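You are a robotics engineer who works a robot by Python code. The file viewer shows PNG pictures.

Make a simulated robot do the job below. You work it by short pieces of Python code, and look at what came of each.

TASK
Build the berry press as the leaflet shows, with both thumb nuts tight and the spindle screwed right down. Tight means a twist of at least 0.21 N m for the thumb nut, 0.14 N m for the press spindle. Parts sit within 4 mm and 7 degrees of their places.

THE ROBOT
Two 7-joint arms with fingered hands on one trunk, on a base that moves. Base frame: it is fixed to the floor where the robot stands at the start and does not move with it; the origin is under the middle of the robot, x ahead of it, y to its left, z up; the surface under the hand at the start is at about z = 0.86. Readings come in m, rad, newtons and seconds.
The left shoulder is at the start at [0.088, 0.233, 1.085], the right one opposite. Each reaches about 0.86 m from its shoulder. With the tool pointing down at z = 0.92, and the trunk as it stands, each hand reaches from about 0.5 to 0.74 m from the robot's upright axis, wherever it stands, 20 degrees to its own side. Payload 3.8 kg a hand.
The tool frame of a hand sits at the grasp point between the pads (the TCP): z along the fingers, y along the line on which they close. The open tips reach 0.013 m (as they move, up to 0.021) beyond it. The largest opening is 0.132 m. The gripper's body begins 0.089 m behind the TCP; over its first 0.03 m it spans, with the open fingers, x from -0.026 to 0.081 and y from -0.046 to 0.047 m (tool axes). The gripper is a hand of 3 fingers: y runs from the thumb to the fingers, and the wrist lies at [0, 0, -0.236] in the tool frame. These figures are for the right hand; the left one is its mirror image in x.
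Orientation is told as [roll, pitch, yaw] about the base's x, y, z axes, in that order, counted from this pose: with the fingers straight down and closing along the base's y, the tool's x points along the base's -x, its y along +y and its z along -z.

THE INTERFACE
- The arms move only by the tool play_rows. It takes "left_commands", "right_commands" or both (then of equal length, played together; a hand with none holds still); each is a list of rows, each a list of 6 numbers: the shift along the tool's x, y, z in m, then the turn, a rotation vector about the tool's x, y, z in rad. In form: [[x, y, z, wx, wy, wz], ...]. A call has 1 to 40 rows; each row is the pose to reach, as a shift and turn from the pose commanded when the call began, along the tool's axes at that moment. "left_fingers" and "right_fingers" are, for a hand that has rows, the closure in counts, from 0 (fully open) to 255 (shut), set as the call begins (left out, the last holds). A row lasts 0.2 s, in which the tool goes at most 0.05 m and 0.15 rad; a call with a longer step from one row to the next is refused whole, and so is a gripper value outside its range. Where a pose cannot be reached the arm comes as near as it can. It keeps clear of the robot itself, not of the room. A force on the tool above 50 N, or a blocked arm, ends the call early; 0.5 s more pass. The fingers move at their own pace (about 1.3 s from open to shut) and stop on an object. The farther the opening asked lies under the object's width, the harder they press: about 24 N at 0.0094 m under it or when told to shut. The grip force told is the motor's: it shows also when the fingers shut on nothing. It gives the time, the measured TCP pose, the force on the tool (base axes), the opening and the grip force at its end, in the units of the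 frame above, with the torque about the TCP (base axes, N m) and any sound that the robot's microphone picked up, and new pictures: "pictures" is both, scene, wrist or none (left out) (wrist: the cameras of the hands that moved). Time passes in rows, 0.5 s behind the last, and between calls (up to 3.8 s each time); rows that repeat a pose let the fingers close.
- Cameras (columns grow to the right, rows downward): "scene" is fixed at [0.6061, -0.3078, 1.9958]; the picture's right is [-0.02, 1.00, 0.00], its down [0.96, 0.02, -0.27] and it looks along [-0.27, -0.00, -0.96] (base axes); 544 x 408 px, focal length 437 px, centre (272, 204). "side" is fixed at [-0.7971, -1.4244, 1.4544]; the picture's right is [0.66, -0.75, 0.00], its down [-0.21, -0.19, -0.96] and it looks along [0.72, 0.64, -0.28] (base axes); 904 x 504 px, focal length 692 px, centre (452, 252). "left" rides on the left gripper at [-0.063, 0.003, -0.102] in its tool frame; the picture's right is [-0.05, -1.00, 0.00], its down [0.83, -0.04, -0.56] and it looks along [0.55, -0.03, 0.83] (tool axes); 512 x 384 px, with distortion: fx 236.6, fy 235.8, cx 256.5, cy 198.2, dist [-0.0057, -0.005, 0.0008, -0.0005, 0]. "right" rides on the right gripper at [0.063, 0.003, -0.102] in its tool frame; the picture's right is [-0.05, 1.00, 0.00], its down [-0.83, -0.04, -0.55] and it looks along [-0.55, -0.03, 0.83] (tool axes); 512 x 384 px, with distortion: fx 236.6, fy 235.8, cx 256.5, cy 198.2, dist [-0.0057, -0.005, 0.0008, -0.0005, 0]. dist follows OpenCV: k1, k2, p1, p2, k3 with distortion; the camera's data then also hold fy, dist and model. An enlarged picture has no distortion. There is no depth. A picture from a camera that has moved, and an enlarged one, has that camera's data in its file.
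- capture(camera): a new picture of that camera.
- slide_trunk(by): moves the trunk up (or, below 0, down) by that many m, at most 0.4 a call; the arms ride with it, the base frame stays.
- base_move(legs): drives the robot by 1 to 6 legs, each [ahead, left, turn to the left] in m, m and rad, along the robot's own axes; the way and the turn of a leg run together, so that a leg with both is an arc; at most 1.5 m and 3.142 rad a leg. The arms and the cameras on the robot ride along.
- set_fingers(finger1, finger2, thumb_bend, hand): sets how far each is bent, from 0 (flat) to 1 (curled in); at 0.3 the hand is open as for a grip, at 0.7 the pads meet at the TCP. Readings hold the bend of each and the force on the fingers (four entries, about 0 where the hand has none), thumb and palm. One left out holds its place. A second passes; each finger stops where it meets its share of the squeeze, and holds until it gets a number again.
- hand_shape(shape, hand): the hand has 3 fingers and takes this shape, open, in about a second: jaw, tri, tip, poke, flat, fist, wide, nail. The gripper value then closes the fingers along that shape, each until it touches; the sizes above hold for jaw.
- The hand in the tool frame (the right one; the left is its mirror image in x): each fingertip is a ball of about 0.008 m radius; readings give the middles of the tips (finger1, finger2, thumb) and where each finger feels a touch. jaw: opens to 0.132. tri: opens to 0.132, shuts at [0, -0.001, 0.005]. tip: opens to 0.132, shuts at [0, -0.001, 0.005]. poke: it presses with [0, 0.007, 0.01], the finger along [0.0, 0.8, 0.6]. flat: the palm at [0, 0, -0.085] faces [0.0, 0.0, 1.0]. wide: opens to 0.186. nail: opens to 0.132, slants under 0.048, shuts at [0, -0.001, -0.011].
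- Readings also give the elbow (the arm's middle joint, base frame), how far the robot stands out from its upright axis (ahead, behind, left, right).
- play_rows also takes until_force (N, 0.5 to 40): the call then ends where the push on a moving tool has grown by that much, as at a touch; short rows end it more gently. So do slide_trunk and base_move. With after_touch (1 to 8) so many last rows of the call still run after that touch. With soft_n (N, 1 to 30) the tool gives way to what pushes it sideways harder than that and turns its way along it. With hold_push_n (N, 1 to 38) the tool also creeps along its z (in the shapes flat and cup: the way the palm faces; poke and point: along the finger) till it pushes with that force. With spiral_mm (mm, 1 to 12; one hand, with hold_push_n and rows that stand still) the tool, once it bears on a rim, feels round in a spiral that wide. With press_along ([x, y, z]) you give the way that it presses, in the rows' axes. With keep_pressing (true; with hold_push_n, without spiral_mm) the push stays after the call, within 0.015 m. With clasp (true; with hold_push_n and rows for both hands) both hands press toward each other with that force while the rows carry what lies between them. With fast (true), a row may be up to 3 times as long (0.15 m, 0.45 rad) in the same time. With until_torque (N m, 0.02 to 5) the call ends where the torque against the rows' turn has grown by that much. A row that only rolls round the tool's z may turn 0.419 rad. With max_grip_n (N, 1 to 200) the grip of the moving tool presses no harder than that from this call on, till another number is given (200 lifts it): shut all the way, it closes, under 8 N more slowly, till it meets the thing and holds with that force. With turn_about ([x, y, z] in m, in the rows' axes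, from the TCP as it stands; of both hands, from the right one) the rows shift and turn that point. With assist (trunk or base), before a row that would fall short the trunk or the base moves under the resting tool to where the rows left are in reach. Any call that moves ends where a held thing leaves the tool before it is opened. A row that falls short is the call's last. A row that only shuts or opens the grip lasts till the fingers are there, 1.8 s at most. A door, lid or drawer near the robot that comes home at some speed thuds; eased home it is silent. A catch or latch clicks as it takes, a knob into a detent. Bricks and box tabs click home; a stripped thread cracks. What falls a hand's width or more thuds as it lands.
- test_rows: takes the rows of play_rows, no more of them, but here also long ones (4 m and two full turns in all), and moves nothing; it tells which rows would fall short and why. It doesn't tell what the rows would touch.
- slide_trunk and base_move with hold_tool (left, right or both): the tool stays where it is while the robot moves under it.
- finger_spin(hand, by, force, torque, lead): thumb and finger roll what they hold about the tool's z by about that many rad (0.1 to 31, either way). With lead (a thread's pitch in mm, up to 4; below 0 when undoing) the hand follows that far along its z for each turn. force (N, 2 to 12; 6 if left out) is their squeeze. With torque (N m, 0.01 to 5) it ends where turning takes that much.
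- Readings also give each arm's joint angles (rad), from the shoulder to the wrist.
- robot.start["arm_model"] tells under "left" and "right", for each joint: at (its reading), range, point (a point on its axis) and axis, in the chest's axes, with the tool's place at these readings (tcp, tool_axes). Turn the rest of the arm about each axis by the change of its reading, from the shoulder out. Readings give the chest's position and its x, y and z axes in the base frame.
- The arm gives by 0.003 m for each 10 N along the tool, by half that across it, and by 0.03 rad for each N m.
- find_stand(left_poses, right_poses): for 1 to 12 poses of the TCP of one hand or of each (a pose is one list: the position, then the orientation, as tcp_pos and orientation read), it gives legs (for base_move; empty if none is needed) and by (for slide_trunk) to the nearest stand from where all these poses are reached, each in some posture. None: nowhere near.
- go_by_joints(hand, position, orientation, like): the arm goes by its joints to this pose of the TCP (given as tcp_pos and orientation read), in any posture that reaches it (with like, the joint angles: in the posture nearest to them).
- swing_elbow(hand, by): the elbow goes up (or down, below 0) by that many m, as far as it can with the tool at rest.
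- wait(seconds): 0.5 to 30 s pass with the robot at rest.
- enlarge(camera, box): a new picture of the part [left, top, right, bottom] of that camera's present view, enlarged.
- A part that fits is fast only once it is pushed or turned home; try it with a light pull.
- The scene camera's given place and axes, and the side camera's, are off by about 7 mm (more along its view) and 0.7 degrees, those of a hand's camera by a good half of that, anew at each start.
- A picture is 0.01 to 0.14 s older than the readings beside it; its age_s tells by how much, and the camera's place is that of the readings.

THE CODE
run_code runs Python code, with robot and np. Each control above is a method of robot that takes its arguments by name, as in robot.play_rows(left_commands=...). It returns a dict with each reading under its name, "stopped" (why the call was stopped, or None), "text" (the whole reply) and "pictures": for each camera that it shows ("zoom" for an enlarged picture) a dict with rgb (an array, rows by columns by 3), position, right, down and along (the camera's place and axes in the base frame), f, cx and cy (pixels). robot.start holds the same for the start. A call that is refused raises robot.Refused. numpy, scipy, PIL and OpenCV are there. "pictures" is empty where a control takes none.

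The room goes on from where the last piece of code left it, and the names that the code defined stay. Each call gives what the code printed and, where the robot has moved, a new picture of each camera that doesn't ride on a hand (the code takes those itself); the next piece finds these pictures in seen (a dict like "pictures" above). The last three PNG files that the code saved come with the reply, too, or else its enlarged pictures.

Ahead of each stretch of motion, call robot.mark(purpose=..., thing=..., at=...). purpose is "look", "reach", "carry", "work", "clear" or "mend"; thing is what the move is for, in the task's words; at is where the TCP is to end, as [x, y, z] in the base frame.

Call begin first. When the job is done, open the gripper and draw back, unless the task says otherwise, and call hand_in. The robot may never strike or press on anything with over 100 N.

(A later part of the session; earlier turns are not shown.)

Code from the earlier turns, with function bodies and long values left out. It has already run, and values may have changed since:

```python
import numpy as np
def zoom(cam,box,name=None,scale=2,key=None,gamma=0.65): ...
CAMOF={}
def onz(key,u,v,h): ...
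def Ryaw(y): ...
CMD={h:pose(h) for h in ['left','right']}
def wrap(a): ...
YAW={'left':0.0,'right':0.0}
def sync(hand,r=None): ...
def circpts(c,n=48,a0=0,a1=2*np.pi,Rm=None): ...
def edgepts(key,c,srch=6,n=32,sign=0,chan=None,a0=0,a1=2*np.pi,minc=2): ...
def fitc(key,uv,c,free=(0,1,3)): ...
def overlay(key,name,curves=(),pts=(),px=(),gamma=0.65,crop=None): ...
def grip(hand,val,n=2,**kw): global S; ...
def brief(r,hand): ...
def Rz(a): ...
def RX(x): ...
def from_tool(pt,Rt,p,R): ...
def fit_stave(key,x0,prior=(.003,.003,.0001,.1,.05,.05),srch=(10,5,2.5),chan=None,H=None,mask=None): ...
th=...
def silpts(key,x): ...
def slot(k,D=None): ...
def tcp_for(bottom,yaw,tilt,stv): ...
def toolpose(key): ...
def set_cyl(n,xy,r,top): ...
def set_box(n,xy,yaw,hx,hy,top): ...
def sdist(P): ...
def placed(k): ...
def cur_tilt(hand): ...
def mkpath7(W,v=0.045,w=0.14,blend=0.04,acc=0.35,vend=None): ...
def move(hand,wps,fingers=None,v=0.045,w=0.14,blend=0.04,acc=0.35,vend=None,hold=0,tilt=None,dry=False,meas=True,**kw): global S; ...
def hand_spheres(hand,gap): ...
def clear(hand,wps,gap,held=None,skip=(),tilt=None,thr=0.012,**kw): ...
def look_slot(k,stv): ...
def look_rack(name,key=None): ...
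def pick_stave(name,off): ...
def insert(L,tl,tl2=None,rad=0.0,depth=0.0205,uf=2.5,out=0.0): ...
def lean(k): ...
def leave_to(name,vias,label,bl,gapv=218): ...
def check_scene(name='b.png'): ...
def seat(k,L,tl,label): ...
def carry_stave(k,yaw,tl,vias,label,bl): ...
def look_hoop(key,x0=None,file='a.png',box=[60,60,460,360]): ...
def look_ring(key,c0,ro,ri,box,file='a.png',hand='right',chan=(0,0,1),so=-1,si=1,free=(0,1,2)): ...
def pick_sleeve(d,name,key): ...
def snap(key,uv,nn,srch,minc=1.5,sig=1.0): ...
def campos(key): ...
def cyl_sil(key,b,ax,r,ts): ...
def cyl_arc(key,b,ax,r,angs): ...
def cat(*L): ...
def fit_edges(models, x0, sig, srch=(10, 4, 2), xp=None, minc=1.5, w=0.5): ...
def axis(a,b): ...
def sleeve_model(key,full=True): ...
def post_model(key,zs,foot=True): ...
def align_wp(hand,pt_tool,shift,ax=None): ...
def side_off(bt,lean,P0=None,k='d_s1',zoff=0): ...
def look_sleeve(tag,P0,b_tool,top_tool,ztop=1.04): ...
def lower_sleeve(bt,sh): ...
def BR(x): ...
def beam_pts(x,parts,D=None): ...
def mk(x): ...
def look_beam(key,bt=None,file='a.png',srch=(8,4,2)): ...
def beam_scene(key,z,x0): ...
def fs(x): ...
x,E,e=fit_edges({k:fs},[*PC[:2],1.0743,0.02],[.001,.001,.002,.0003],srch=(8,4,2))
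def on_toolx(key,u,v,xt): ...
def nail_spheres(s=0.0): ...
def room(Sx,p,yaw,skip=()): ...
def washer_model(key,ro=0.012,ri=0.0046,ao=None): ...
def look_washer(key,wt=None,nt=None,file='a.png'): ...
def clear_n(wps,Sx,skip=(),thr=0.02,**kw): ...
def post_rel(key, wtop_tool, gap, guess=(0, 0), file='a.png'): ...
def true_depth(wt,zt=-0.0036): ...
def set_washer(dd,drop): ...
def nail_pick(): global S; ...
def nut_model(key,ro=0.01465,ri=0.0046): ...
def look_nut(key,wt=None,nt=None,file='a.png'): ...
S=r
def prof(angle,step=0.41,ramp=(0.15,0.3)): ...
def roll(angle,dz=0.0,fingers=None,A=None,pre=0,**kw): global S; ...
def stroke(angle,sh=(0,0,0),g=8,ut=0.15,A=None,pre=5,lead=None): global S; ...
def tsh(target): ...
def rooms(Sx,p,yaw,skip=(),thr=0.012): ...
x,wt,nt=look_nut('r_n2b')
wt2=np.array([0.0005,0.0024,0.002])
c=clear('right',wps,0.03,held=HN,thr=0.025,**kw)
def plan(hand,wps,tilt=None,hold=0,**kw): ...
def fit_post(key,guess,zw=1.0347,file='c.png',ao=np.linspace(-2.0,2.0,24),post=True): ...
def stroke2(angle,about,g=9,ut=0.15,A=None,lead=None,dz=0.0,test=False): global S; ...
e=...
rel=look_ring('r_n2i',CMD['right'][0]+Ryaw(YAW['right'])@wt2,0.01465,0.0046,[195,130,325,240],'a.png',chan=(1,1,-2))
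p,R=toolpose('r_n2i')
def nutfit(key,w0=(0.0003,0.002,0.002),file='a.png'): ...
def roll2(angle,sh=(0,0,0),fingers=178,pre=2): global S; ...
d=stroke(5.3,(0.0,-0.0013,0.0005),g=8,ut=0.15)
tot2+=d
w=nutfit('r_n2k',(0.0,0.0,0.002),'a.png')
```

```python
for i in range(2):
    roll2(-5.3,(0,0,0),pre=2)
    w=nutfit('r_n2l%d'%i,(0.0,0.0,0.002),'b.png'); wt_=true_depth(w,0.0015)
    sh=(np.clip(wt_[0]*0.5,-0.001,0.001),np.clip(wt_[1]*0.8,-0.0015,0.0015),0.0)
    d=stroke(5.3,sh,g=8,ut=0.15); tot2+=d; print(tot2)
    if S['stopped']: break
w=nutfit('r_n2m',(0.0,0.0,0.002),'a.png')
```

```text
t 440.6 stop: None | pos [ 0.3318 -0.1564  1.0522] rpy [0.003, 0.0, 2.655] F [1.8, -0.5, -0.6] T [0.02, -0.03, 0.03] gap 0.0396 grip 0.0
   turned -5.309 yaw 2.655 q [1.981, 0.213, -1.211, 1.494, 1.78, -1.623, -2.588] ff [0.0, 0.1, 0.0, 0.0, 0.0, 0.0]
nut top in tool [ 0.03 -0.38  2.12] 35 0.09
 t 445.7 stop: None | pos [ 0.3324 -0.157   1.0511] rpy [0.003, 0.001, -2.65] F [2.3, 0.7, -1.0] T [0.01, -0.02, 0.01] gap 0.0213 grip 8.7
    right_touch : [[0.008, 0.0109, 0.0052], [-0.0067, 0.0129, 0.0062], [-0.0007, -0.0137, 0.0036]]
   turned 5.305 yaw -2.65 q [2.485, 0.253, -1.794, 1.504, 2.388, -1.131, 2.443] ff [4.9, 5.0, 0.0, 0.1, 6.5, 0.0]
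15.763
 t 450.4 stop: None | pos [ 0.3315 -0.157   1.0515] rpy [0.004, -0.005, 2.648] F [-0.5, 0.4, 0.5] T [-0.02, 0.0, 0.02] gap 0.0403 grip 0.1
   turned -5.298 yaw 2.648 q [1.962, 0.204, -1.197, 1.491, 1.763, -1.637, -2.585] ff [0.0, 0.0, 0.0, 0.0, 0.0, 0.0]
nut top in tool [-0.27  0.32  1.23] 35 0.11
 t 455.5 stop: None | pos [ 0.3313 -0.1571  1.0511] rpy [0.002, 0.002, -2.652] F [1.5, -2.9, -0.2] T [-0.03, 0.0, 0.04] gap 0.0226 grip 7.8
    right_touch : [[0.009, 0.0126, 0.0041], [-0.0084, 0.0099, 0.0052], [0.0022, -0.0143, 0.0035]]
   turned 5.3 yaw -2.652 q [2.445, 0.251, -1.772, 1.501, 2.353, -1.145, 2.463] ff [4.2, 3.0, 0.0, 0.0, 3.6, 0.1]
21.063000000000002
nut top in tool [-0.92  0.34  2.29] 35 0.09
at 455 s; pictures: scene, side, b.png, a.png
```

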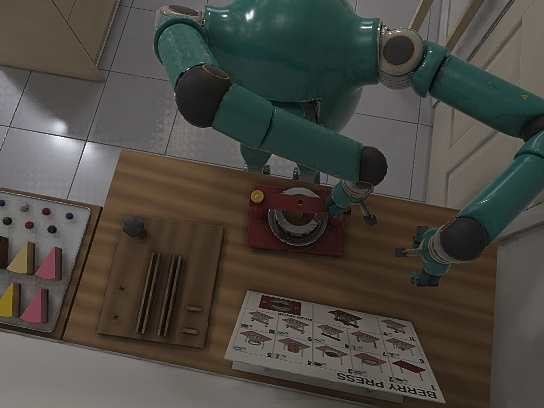

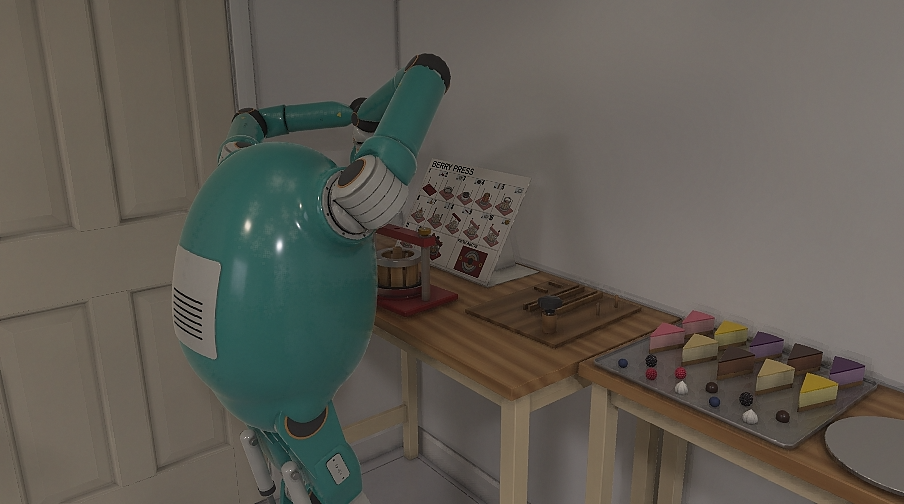

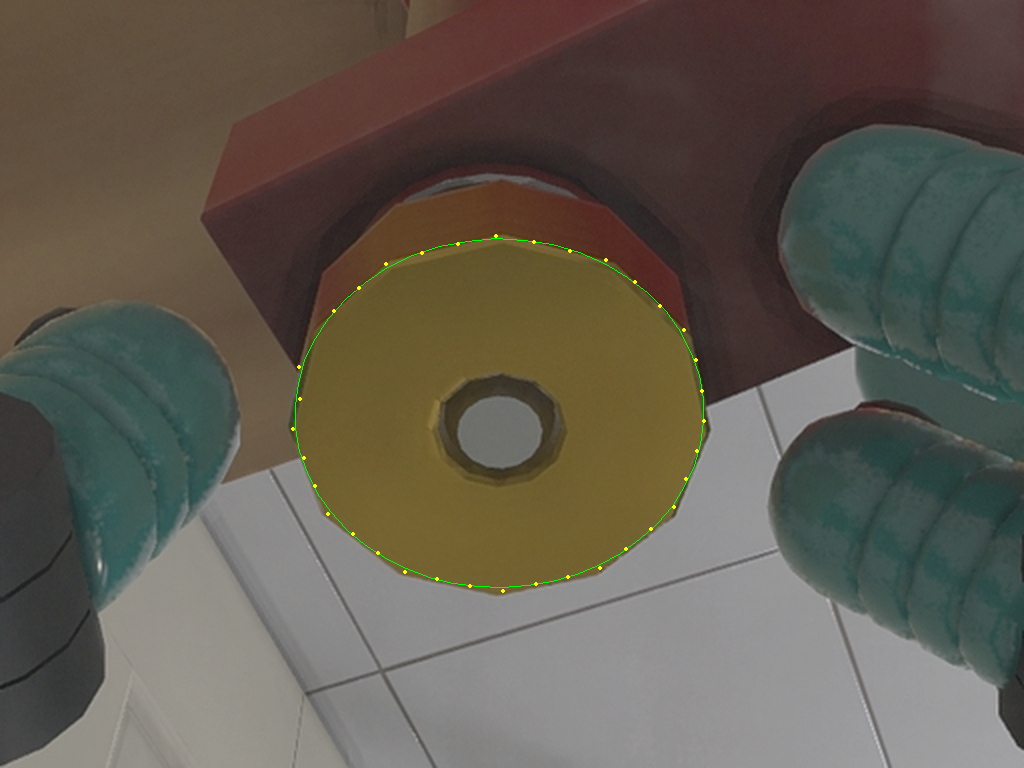

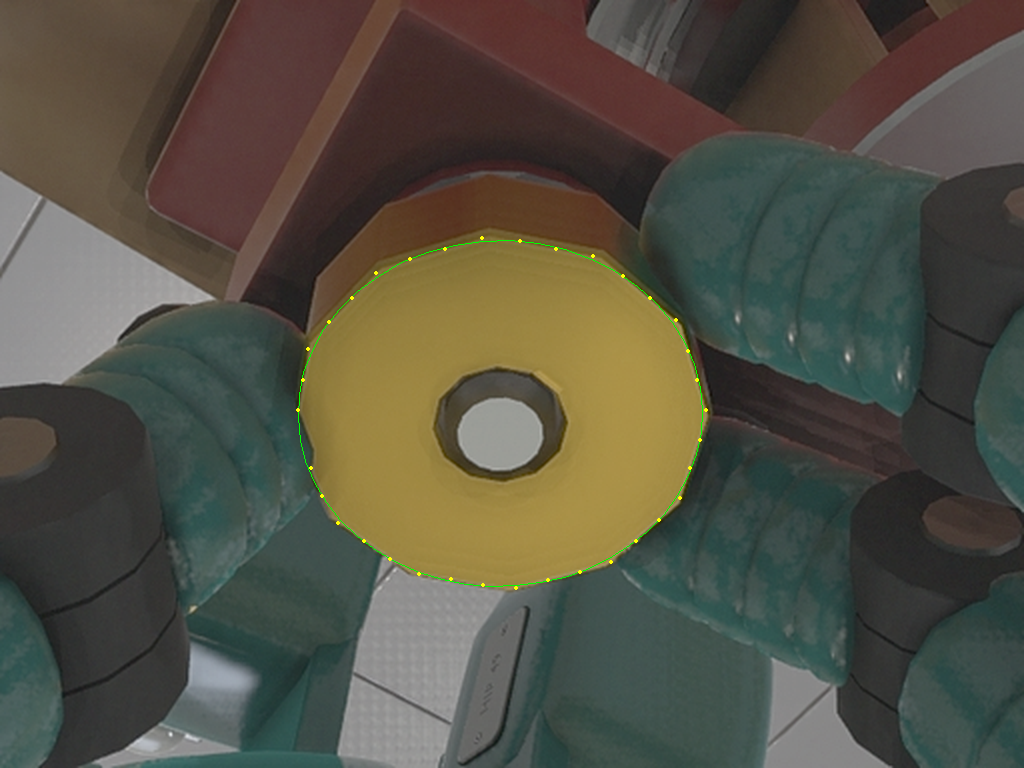

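```python
roll2(-5.5,(0,0,0),pre=2)
w=nutfit('r_n2n',(0.0,0.0,0.002),'b.png'); wt_=true_depth(w,0.0015)
sh=(np.clip(wt_[0]*0.5,-0.001,0.001),np.clip(wt_[1]*0.8,-0.0015,0.0015),0.0)
A=np.cumsum([0.15,0.3]+[0.4]*8+[0.3,0.25]+[0.18]*7); print(A[-1])
d=stroke(0,sh,g=12,ut=0.12,A=A); tot2+=d; print(tot2)
w=nutfit('r_n2o',(0.0,0.0,0.002),'a.png')
```

```text
t 460.3 stop: None | pos [ 0.331  -0.1566  1.0511] rpy [0.003, -0.002, 2.85] F [0.0, 0.7, -0.2] T [0.0, -0.02, 0.0] gap 0.039 grip 0.1
   turned -5.502 yaw 2.85 q [1.957, 0.204, -1.194, 1.496, 1.756, -1.641, -2.78] ff [0.0, 0.0, 0.1, 0.0, 0.0, 0.1]
nut top in tool [-0.2  -0.06  1.63] 36 0.1
5.459999999999997
 t 466.5 stop: stopped in row 24 (right hand): the torque grew by the amount asked; the commanded pose is now the measured one | pos [ 0.3291 -0.157   1.0495] rpy [0.009, 0.0, -2.596] F [0.1, -0.9, 0.3] T [-0.04, -0.05, 0.07] gap 0.0206 grip 12.3
    right_touch : [[0.0098, 0.0124, 0.0041], [-0.0081, 0.0092, 0.0049], [0.0019, -0.0141, 0.0037]]
   turned 5.446 yaw -2.596 q [2.428, 0.257, -1.742, 1.508, 2.313, -1.166, 2.435] ff [7.3, 4.5, 0.0, 0.0, 11.0, 0.0]
26.509
nut top in tool [-0.11  0.12  1.77] 34 0.12
at 466 s; pictures: scene, side, b.png, a.png
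```

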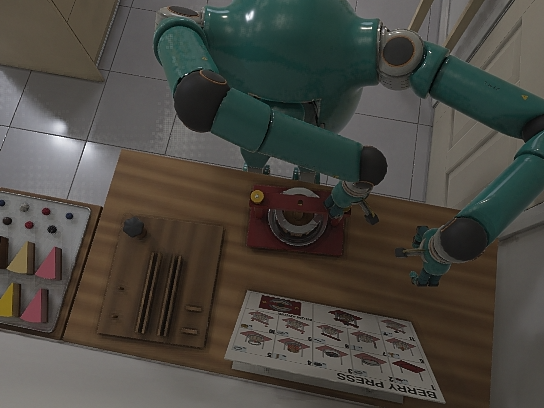

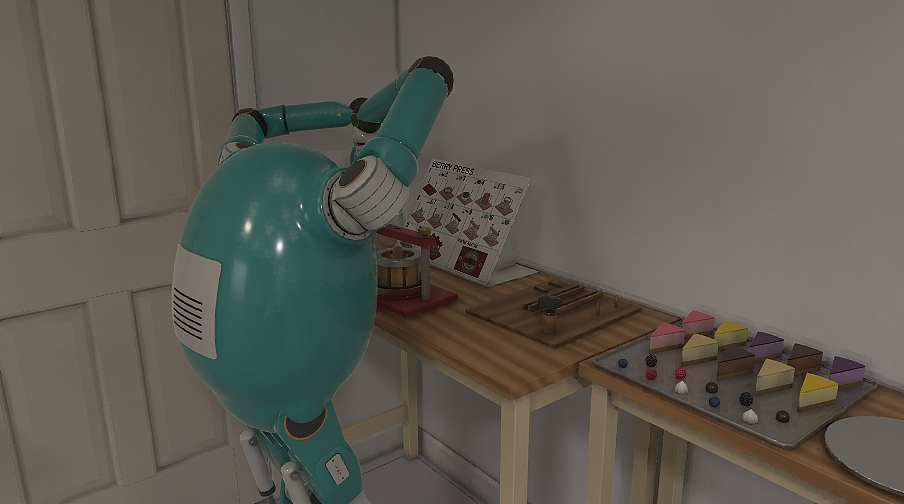

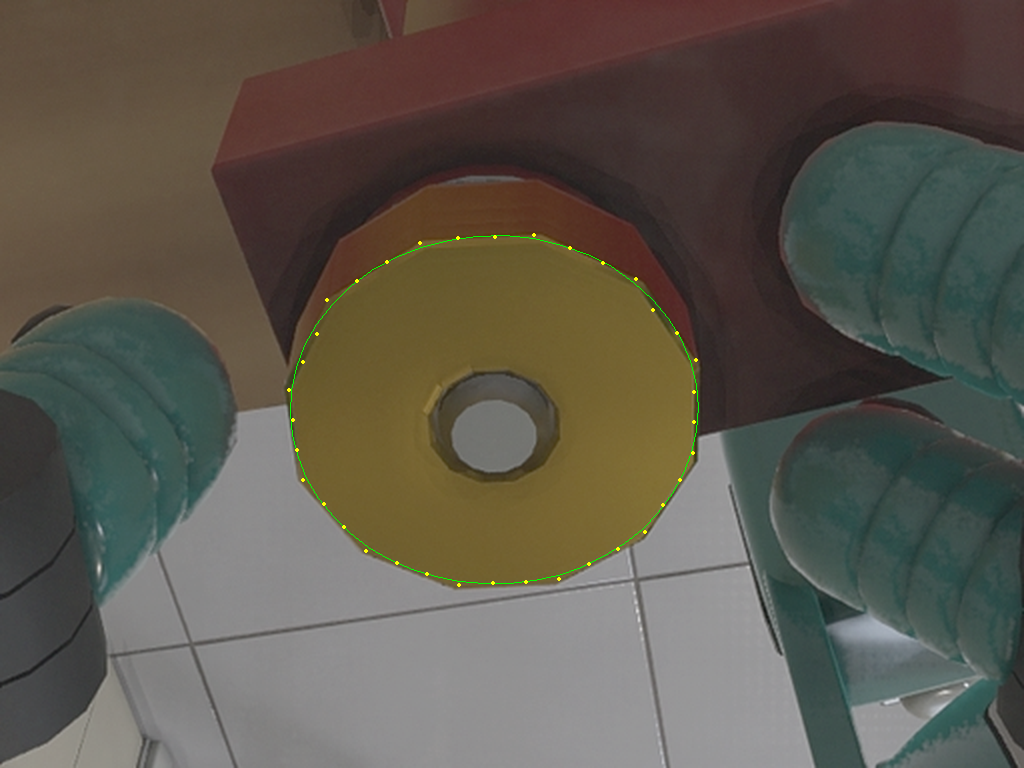

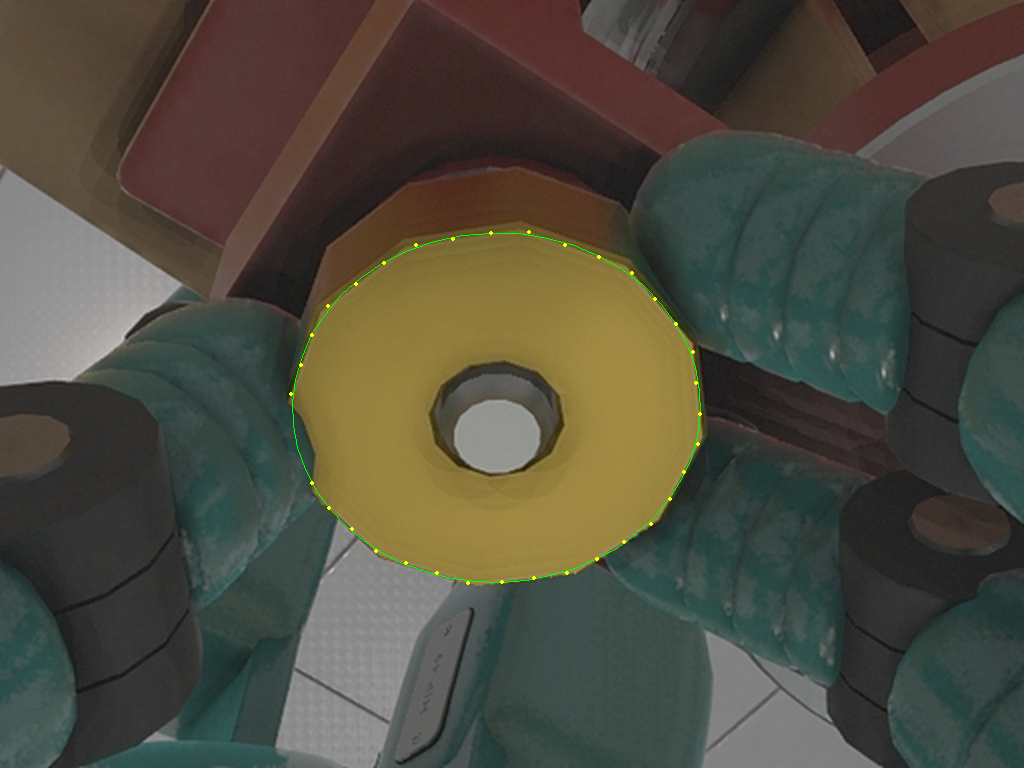

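```python
A=np.cumsum([0.045]*12)
d=stroke(0,(0,0,0),g=20,ut=0.3,A=A,pre=3); tot2+=d; print(tot2)
print(S['text'][-600:])
w=nutfit('r_n2p',(0.0,0.0,0.002),'a.png')
```

```text
t 471.1 stop: None | pos [ 0.3293 -0.1569  1.0479] rpy [0.009, 0.0, -3.13] F [-5.3, -0.4, 1.4] T [0.01, 0.01, 0.3] gap 0.0197 grip 20.1
    right_touch : [[0.0093, 0.0124, 0.0053], [-0.0059, 0.0096, 0.0038], [0.0015, -0.015, 0.0039]]
   turned 0.534 yaw -3.13 q [2.498, 0.232, -1.836, 1.504, 2.433, -1.1, 2.894] ff [15.1, 7.1, 0.0, 0.0, 21.1, 0.0]
27.043
123, 0.0109, 0.0042], [-0.0012, -0.0194, 0.0039]]
right_touch: [[0.0093, 0.0124, 0.0053], [-0.0059, 0.0096, 0.0038], [0.0015, -0.015, 0.0039]]
right_joint angles: [2.498, 0.232, -1.836, 1.504, 2.433, -1.1, 2.894]
right_elbow: [0.2465, -0.4184, 1.4025]
right joints allow a turn about the tool's z of: [0.349, -6.109]
trunk travel left (down, up): [-0.474, 0.007]
robot x, y, heading: [-0.0023, -0.2896, -0.077]
stands out: [0.499, 0.28, 0.577, 0.309]
chest position: [-0.0137, -0.288, 1.1791]
chest axes: [[0.986, -0.0743, -0.1494], [0.0751, 0.9972, 0.0001], [0.149, -0.0114, 0.9888]]
stops so far: 1
nut top in tool [ 3.18 -0.13  0.35] 32 0.09
at 471 s; pictures: scene, side, a.png
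```

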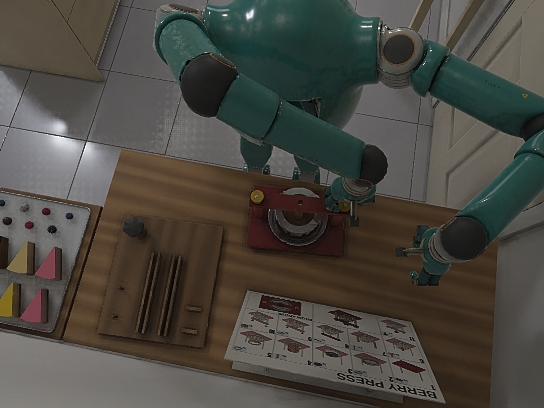

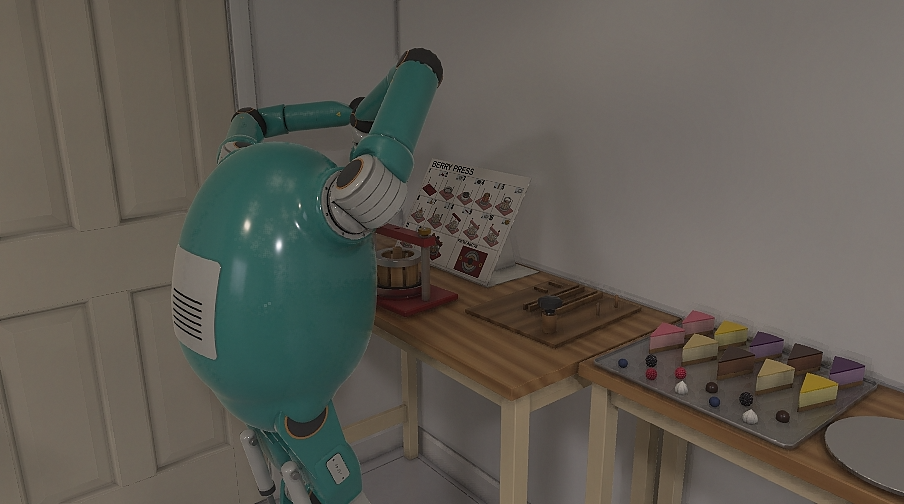

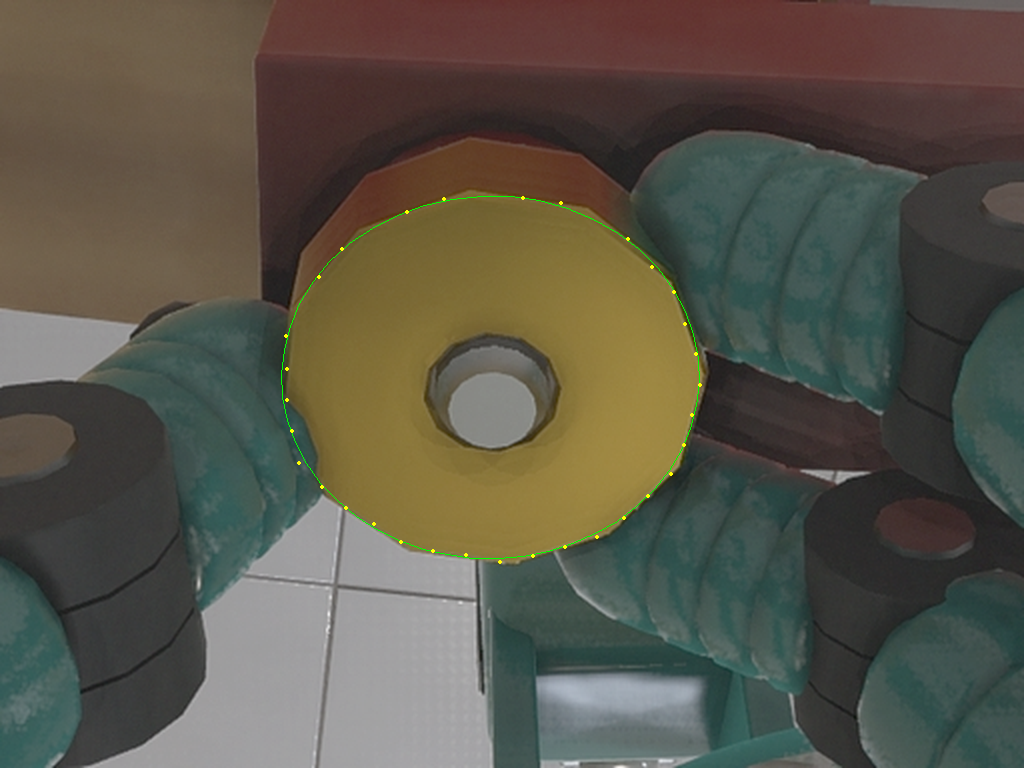

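```python
r=robot.wait(seconds=0.5); S=r; brief(r,'right')
_=zoom('side',[525,285,575,340],'a.png',2,'s_k1')
_=zoom('scene',[110,205,160,250],'b.png',2,'s_k2')
```

```text
t 471.6 stop: None | pos [ 0.3293 -0.1568  1.048 ] rpy [0.009, 0.0, -3.13] F [-5.67, -0.16, 0.63] T [-0.03, -0.02, 0.31] gap 0.0197 grip 20.0
    right_touch : [[0.0088, 0.0118, 0.0043], [-0.0064, 0.0091, 0.0041], [0.0021, -0.0148, 0.0052]]
at 472 s; pictures: scene, side, a.png, b.png
```

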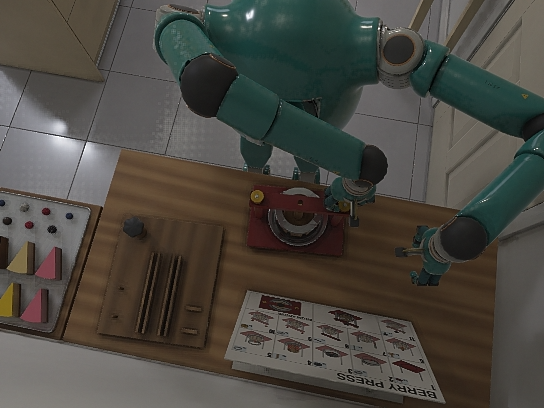

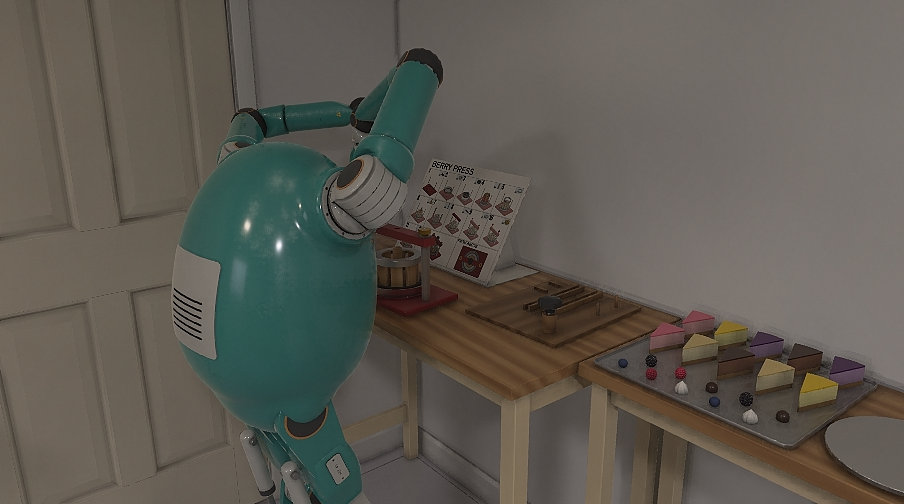

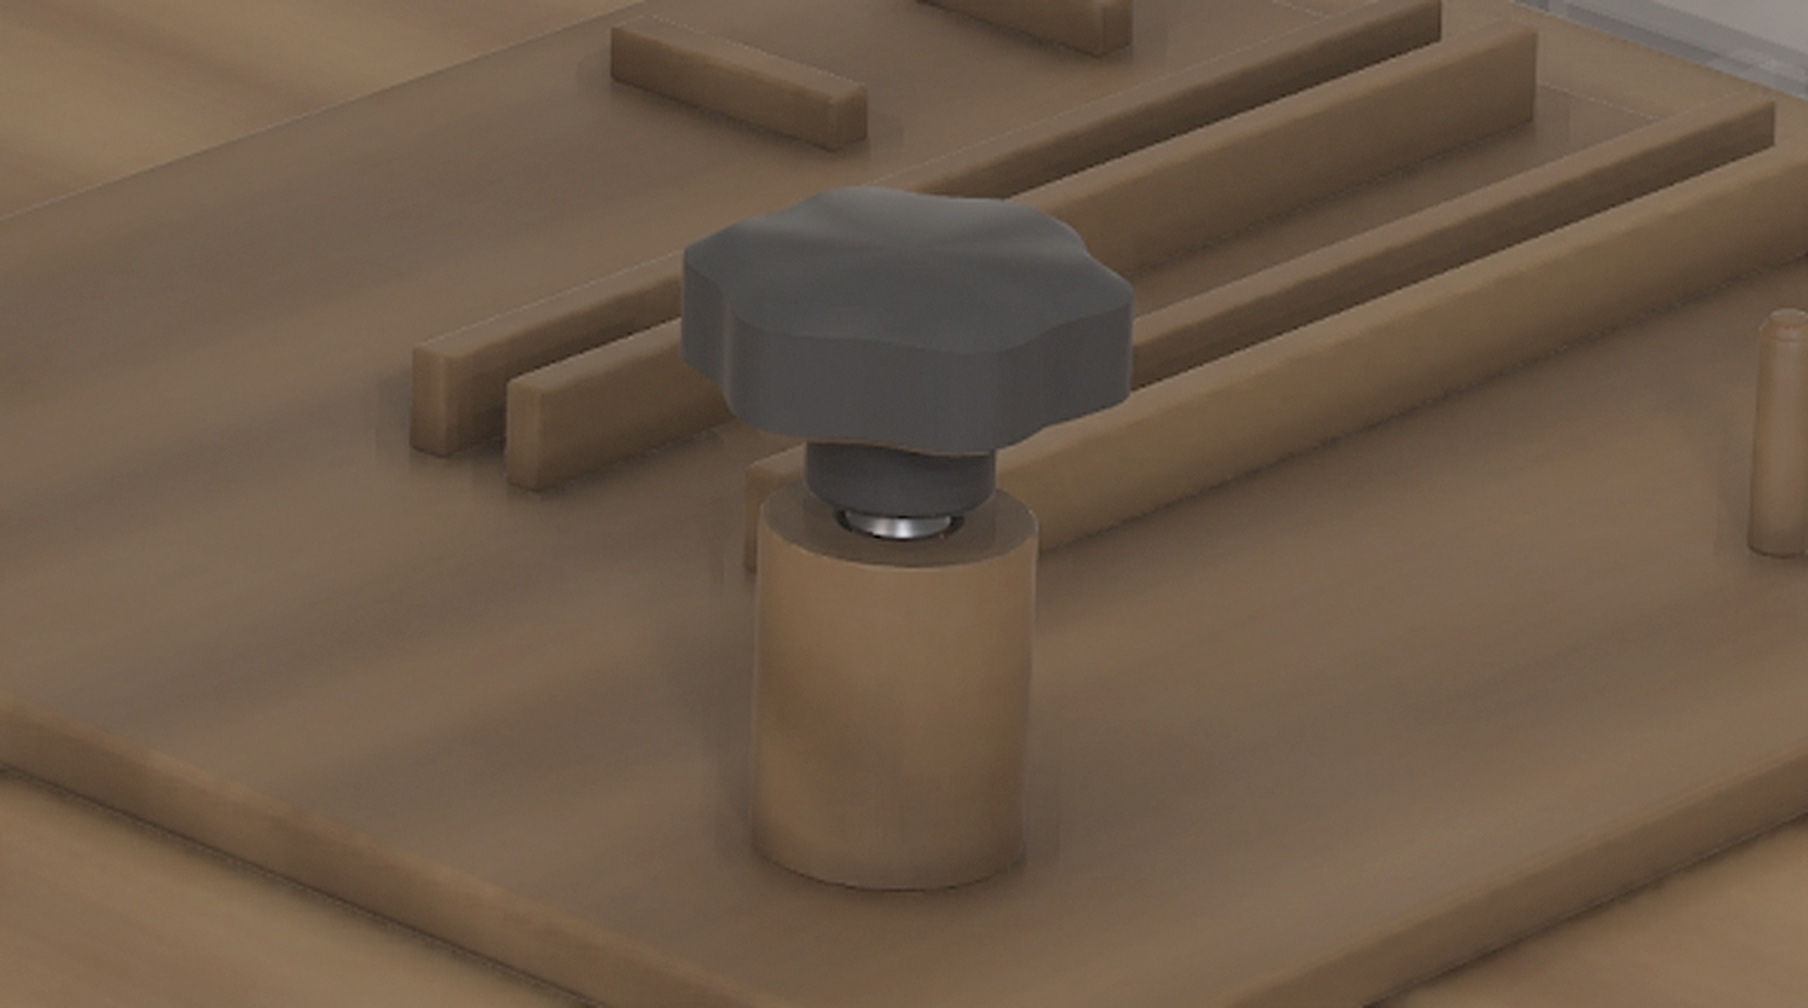

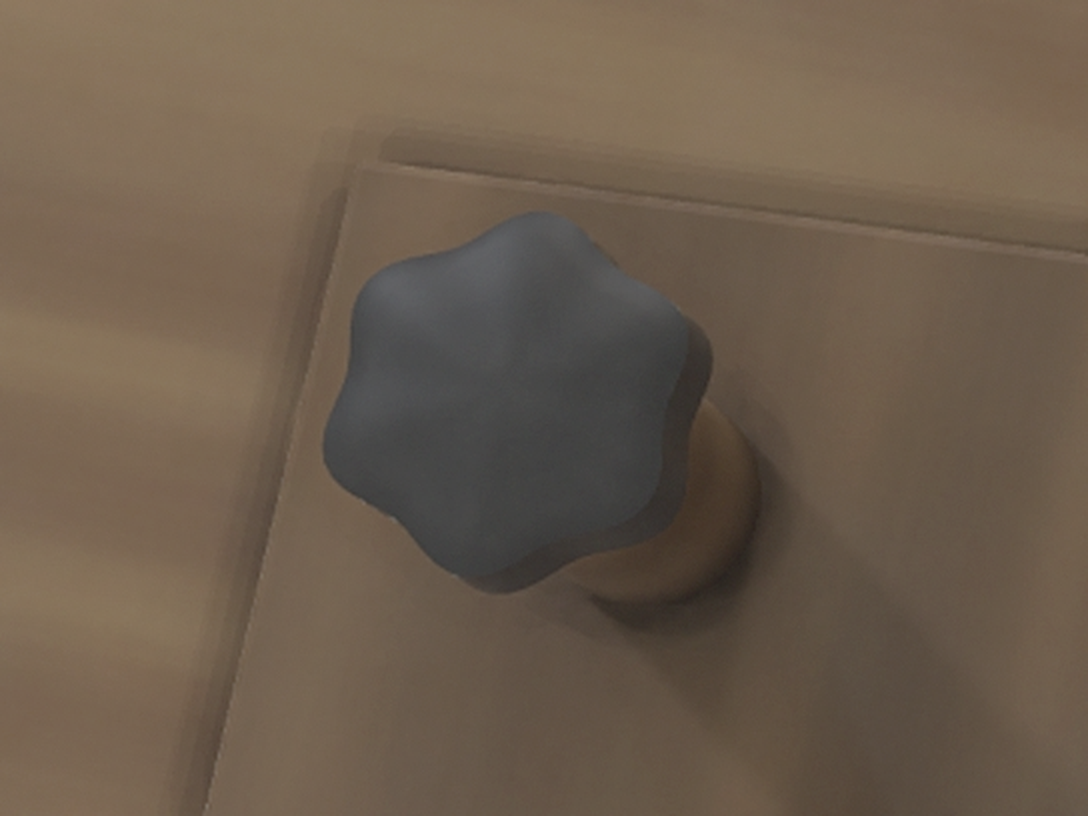

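```python
CAMOF['s_k1']='side'
def knob_pts(x,z,th,Rm=np.eye(3)):
    # x: cx,cy,ztop,phase,r0,a
    r=x[4]+x[5]*np.cos(6*(th-x[3])); dr=-6*x[5]*np.sin(6*(th-x[3]))
    P=np.c_[r*np.cos(th),r*np.sin(th),np.full(len(th),z)]; T=np.c_[dr*np.cos(th)-r*np.sin(th),dr*np.sin(th)+r*np.cos(th),0*th]
    return np.array(x[:3])+P@Rm.T,T@Rm.T/np.linalg.norm(T,axis=1)[:,None]
pts=[(540,211),(375,277),(324,447),(488,580),(652,510),(688,320)]
Pk=np.array([onz('s_k2',np.array(u,float),0.935) for u in pts]).reshape(-1,3); c=Pk.mean(0); print(c,np.linalg.norm(Pk-c,axis=1),np.arctan2(Pk[:,1]-c[1],Pk[:,0]-c[0])%(np.pi/3))
ph=np.mean(np.arctan2(Pk[:,1]-c[1],Pk[:,0]-c[0])%(np.pi/3))
def km(key,th,zs=(0,)):
    return lambda x:cat(*[knob_pts(x,z,th) for z in zs])
a_s=np.arctan2(*(campos('s_k1')-c)[[1,0]])
x,E,e=fit_edges({'s_k2':km('s_k2',np.linspace(0,2*np.pi,60,endpoint=False)),'s_k1':km('s_k1',a_s+np.linspace(-1.3,1.3,30))},[c[0],c[1],0.935,ph,0.0248,0.0018],[.003,.003,.003,.1,.002,.001],srch=(20,10,4),minc=0.6)
print(x,len(e),np.median(np.abs(e)))
th=np.linspace(0,2*np.pi,120)
overlay('s_k1','a.png',[knob_pts(x,0,th)[0],knob_pts(x,-0.0125,th)[0],circpts([x[0],x[1],0.909,0.011]),circpts([x[0],x[1],0.868,0.016])],px=E['s_k1']); overlay('s_k2','b.png',[knob_pts(x,0,th)[0]],px=E['s_k2']); KN=x.copy()
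```

```text
Traceback (most recent call last):
  File "code183", line 8, in <module>
    Pk=np.array([onz('s_k2',np.array(u,float),0.935) for u in pts]).reshape(-1,3); c=Pk.mean(0); print(c,np.linalg.norm(Pk-c,axis=1),np.arctan2(Pk[:,1]-c[1],Pk[:,0]-c[0])%(np.pi/3))
                 ~~~^^^^^^^^^^^^^^^^^^^^^^^^^^^^^^^^
TypeError: onz() missing 1 required positional argument: 'h'
at 472 s; pictures: none, as the robot has not moved
```

```python
Pk=np.array([onz('s_k2',u[0],u[1],0.935) for u in pts]).reshape(-1,3); c=Pk.mean(0); print(c,np.linalg.norm(Pk-c,axis=1),np.arctan2(Pk[:,1]-c[1],Pk[:,0]-c[0])%(np.pi/3))
ph=np.mean(np.arctan2(Pk[:,1]-c[1],Pk[:,0]-c[0])%(np.pi/3))
def km(key,th,zs=(0,)):
    return lambda x:cat(*[knob_pts(x,z,th) for z in zs])
a_s=np.arctan2(*(campos('s_k1')-c)[[1,0]])
x,E,e=fit_edges({'s_k2':km('s_k2',np.linspace(0,2*np.pi,60,endpoint=False)),'s_k1':km('s_k1',a_s+np.linspace(-1.3,1.3,30))},[c[0],c[1],0.935,ph,0.0248,0.0018],[.003,.003,.003,.1,.002,.001],srch=(20,10,4),minc=0.6)
print(x,len(e),np.median(np.abs(e)))
th=np.linspace(0,2*np.pi,120)
overlay('s_k1','a.png',[knob_pts(x,0,th)[0],knob_pts(x,-0.0125,th)[0],circpts([x[0],x[1],0.909,0.011]),circpts([x[0],x[1],0.868,0.016])],px=E['s_k1']); overlay('s_k2','b.png',[knob_pts(x,0,th)[0]],px=E['s_k2']); KN=x.copy()
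```

```text
[ 0.3646 -0.6693  0.935 ] [0.0257 0.026  0.0265 0.0268 0.0269 0.0257] [0.9934 0.9173 0.8487 1.0312 0.9072 0.9386]
[ 0.3673 -0.6678  0.9387  0.9001  0.0256  0.002 ] 66 0.6143162047542818
at 472 s; pictures: a.png, b.png
```

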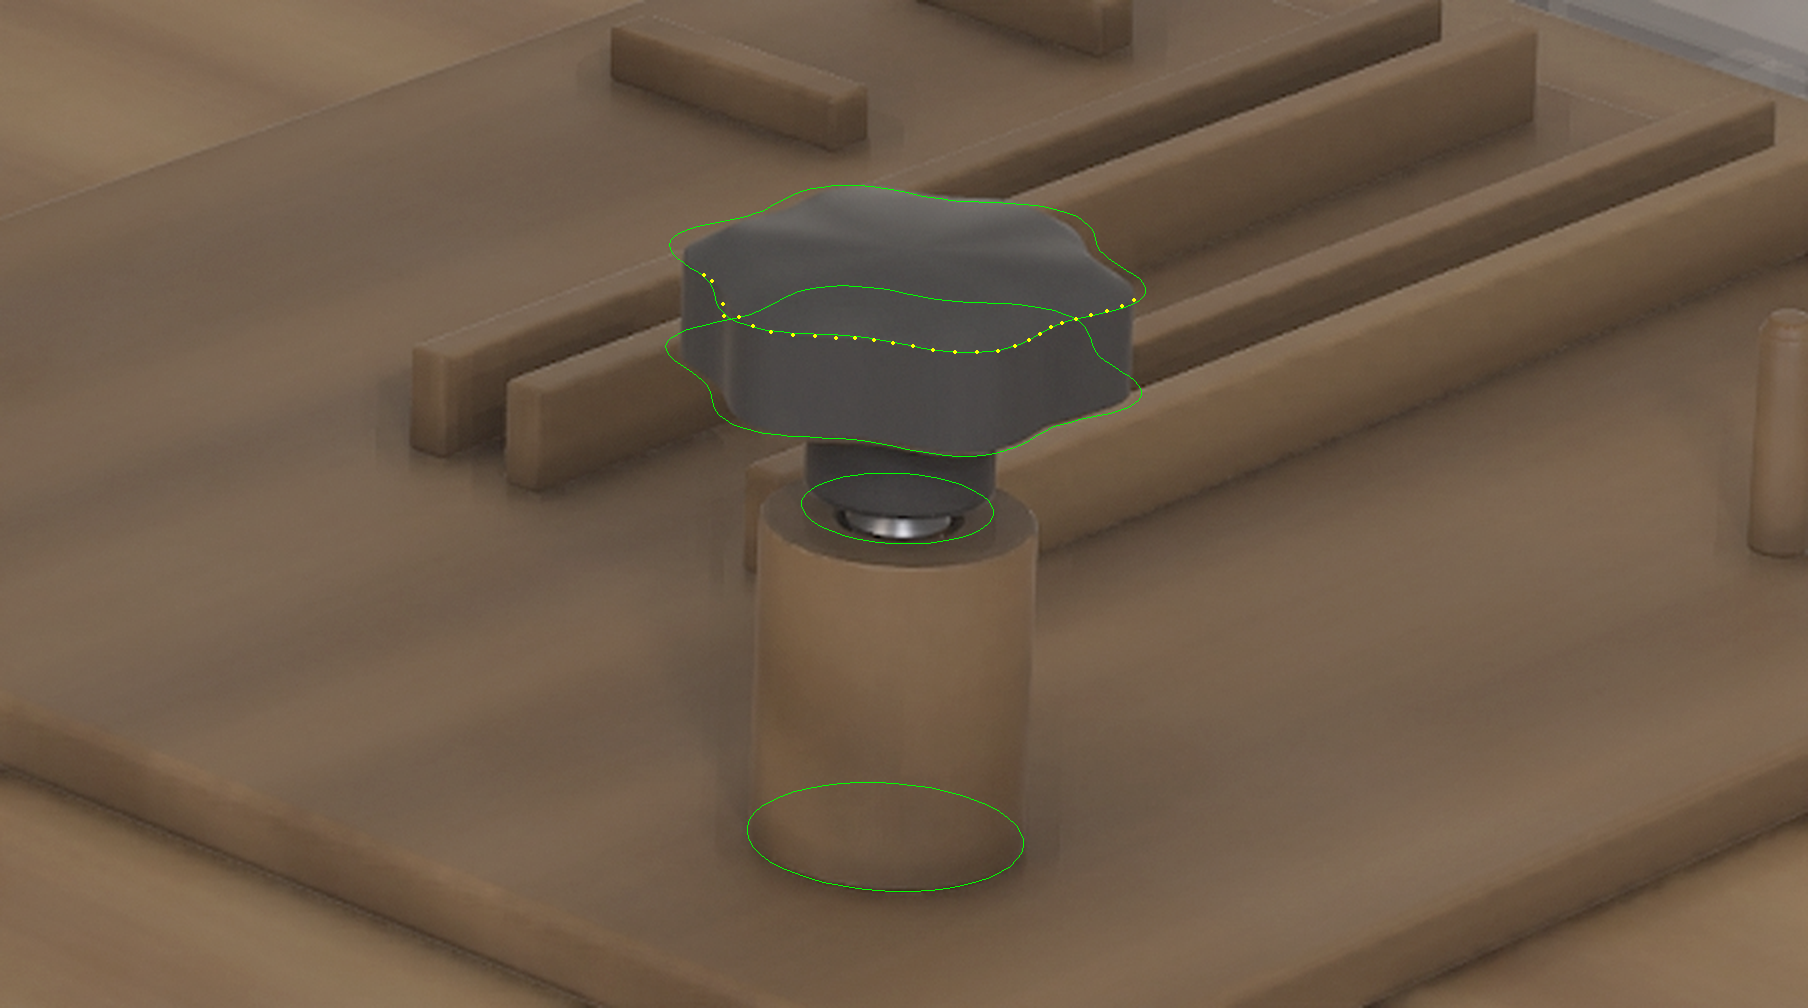

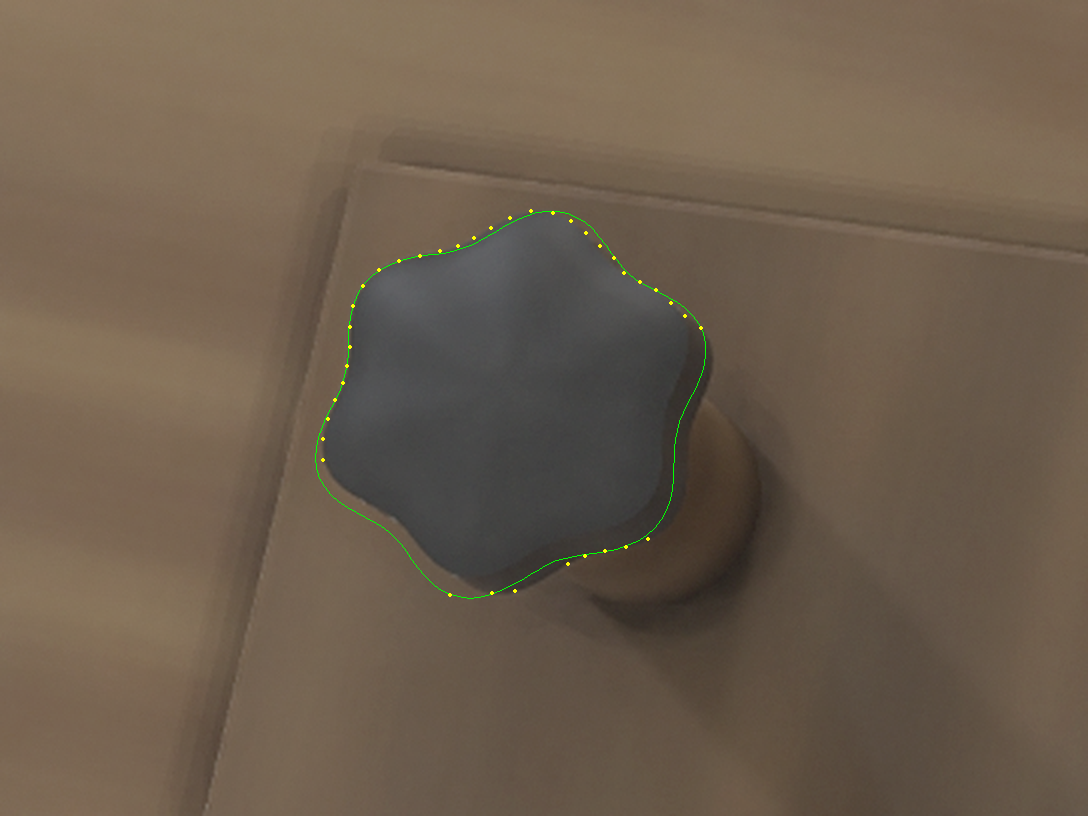

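```python
KN=np.array([0.3661,-0.6685,0.938,0.94,0.0243,0.0017])
set_cyl('n2',[0.3315,-0.1565],0.015,1.0505)
p=CMD['right'][0]; YK=-0.107
wps=[[p[0],p[1],1.085,YAW['right']+0.25],[0.335,-0.30,1.095,-2.0],[0.355,-0.52,1.075,-1.0],[KN[0],KN[1],1.01,YK-0.1],[KN[0],KN[1],0.972,YK]]
kw=dict(blend=0.025,w=0.148)
ok=move('right',wps,dry=True,**kw); c=clear('right',wps,0.066,thr=0.025,skip=(),**kw); c2=clear('right',wps,0.039,thr=0.025,**kw)
if ok and c>0.003:
    robot.mark(purpose='clear',thing='second thumb nut',at=[float(p[0]),float(p[1]),1.085])
    grip('right',172,3,max_grip_n=9); sync('right')
    robot.mark(purpose='reach',thing='press spindle',at=[float(KN[0]),float(KN[1]),0.937])
    move('right',wps,fingers=128,**kw)
    _=zoom('right',[166,70,346,240],'a.png',2,'r_k3')
```

```text
test 23 every row is in reach
  clearance mm: {'knob': (22.7, 23), 'beam': (5.1, 1), 'n2': (16.7, 1)} rows 23
  clearance mm: {'pRt': (23.9, 11), 'pLt': (13.2, 1), 'knob': (19.1, 23), 'beam': (5.0, 1), 'n2': (3.2, 1)} rows 23
 t 474.0 stop: None | pos [ 0.3291 -0.1569  1.048 ] rpy [0.01, 0.004, -3.124] F [-0.21, -0.01, 0.12] T [-0.03, 0.0, -0.01] gap 0.0441 grip 0.2
   tips [[0.0123, 0.0297, 0.0053], [-0.0124, 0.0296, 0.0049], [-0.0007, -0.0296, 0.0043]] ff [0.0, 0.0, 0.1, 0.0, 0.1, 0.0] bend [0.57, 0.57, 0.57]
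 t 479.1 stop: None | pos [ 0.3598 -0.669   0.9709] rpy [0.006, 0.007, -0.122] F [0.0, 0.4, -0.2] T [-0.01, 0.02, 0.03] gap 0.0651 grip 0.1
   err mm [-6.3 -0.5 -1.1] mrad [  7.   6. -15.] q [1.777, 1.623, -1.709, 2.037, 1.777, -1.288, -0.806]
at 479 s; pictures: scene, side, a.png
```

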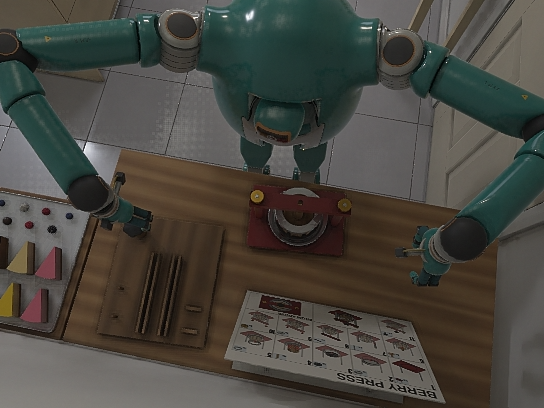

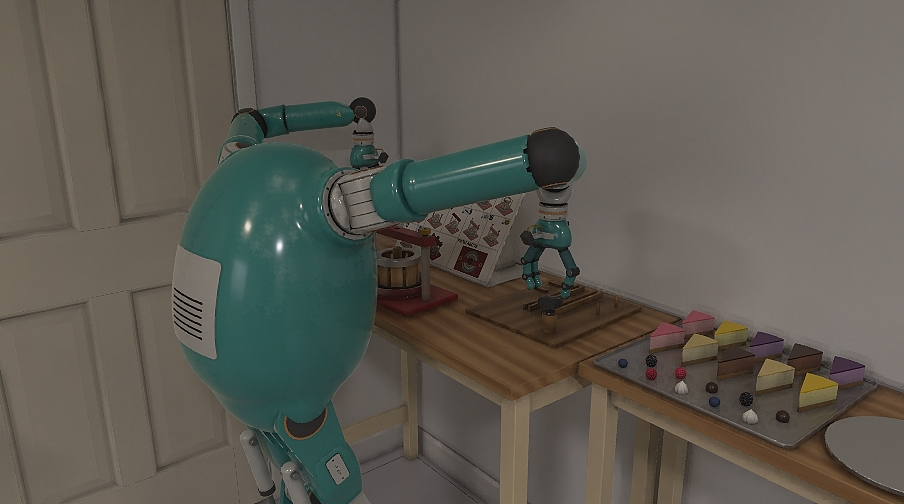

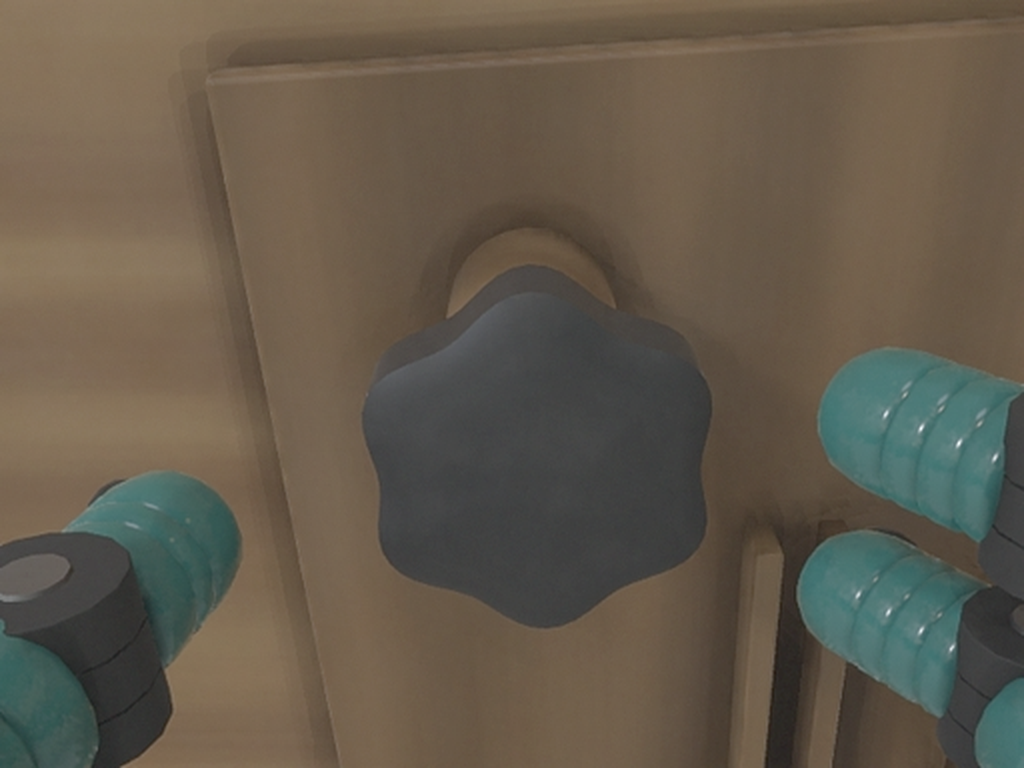

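```python
sync('right'); print(CMD['right'][0],YAW)
key='r_k3'; p,R=toolpose(key); print(p)
x,E,e=fit_edges({key:km(key,np.linspace(0,2*np.pi,72,endpoint=False))},KN,[.004,.004,.001,.1,.001,.0005],srch=(20,10,4,3),minc=0.6)
print(x,len(e),np.median(np.abs(e)),'rel',(x[:3]-p)*1000)
overlay(key,'a.png',[knob_pts(x,0,th)[0],knob_pts(x,-0.0125,th)[0],circpts([x[0],x[1],0.868,0.016])],px=E[key]); KX=x.copy()
```

```text
[ 0.3598 -0.669   0.9709] {'left': np.float64(-1.5569258025904584), 'right': np.float64(-0.12200000000000012)}
[ 0.3581 -0.6683  0.9716]
[ 0.3666 -0.6667  0.938   0.9313  0.0245  0.0018] 72 0.0633769003498248 rel [  8.4625   1.6174 -33.5591]
at 479 s; pictures: a.png
```

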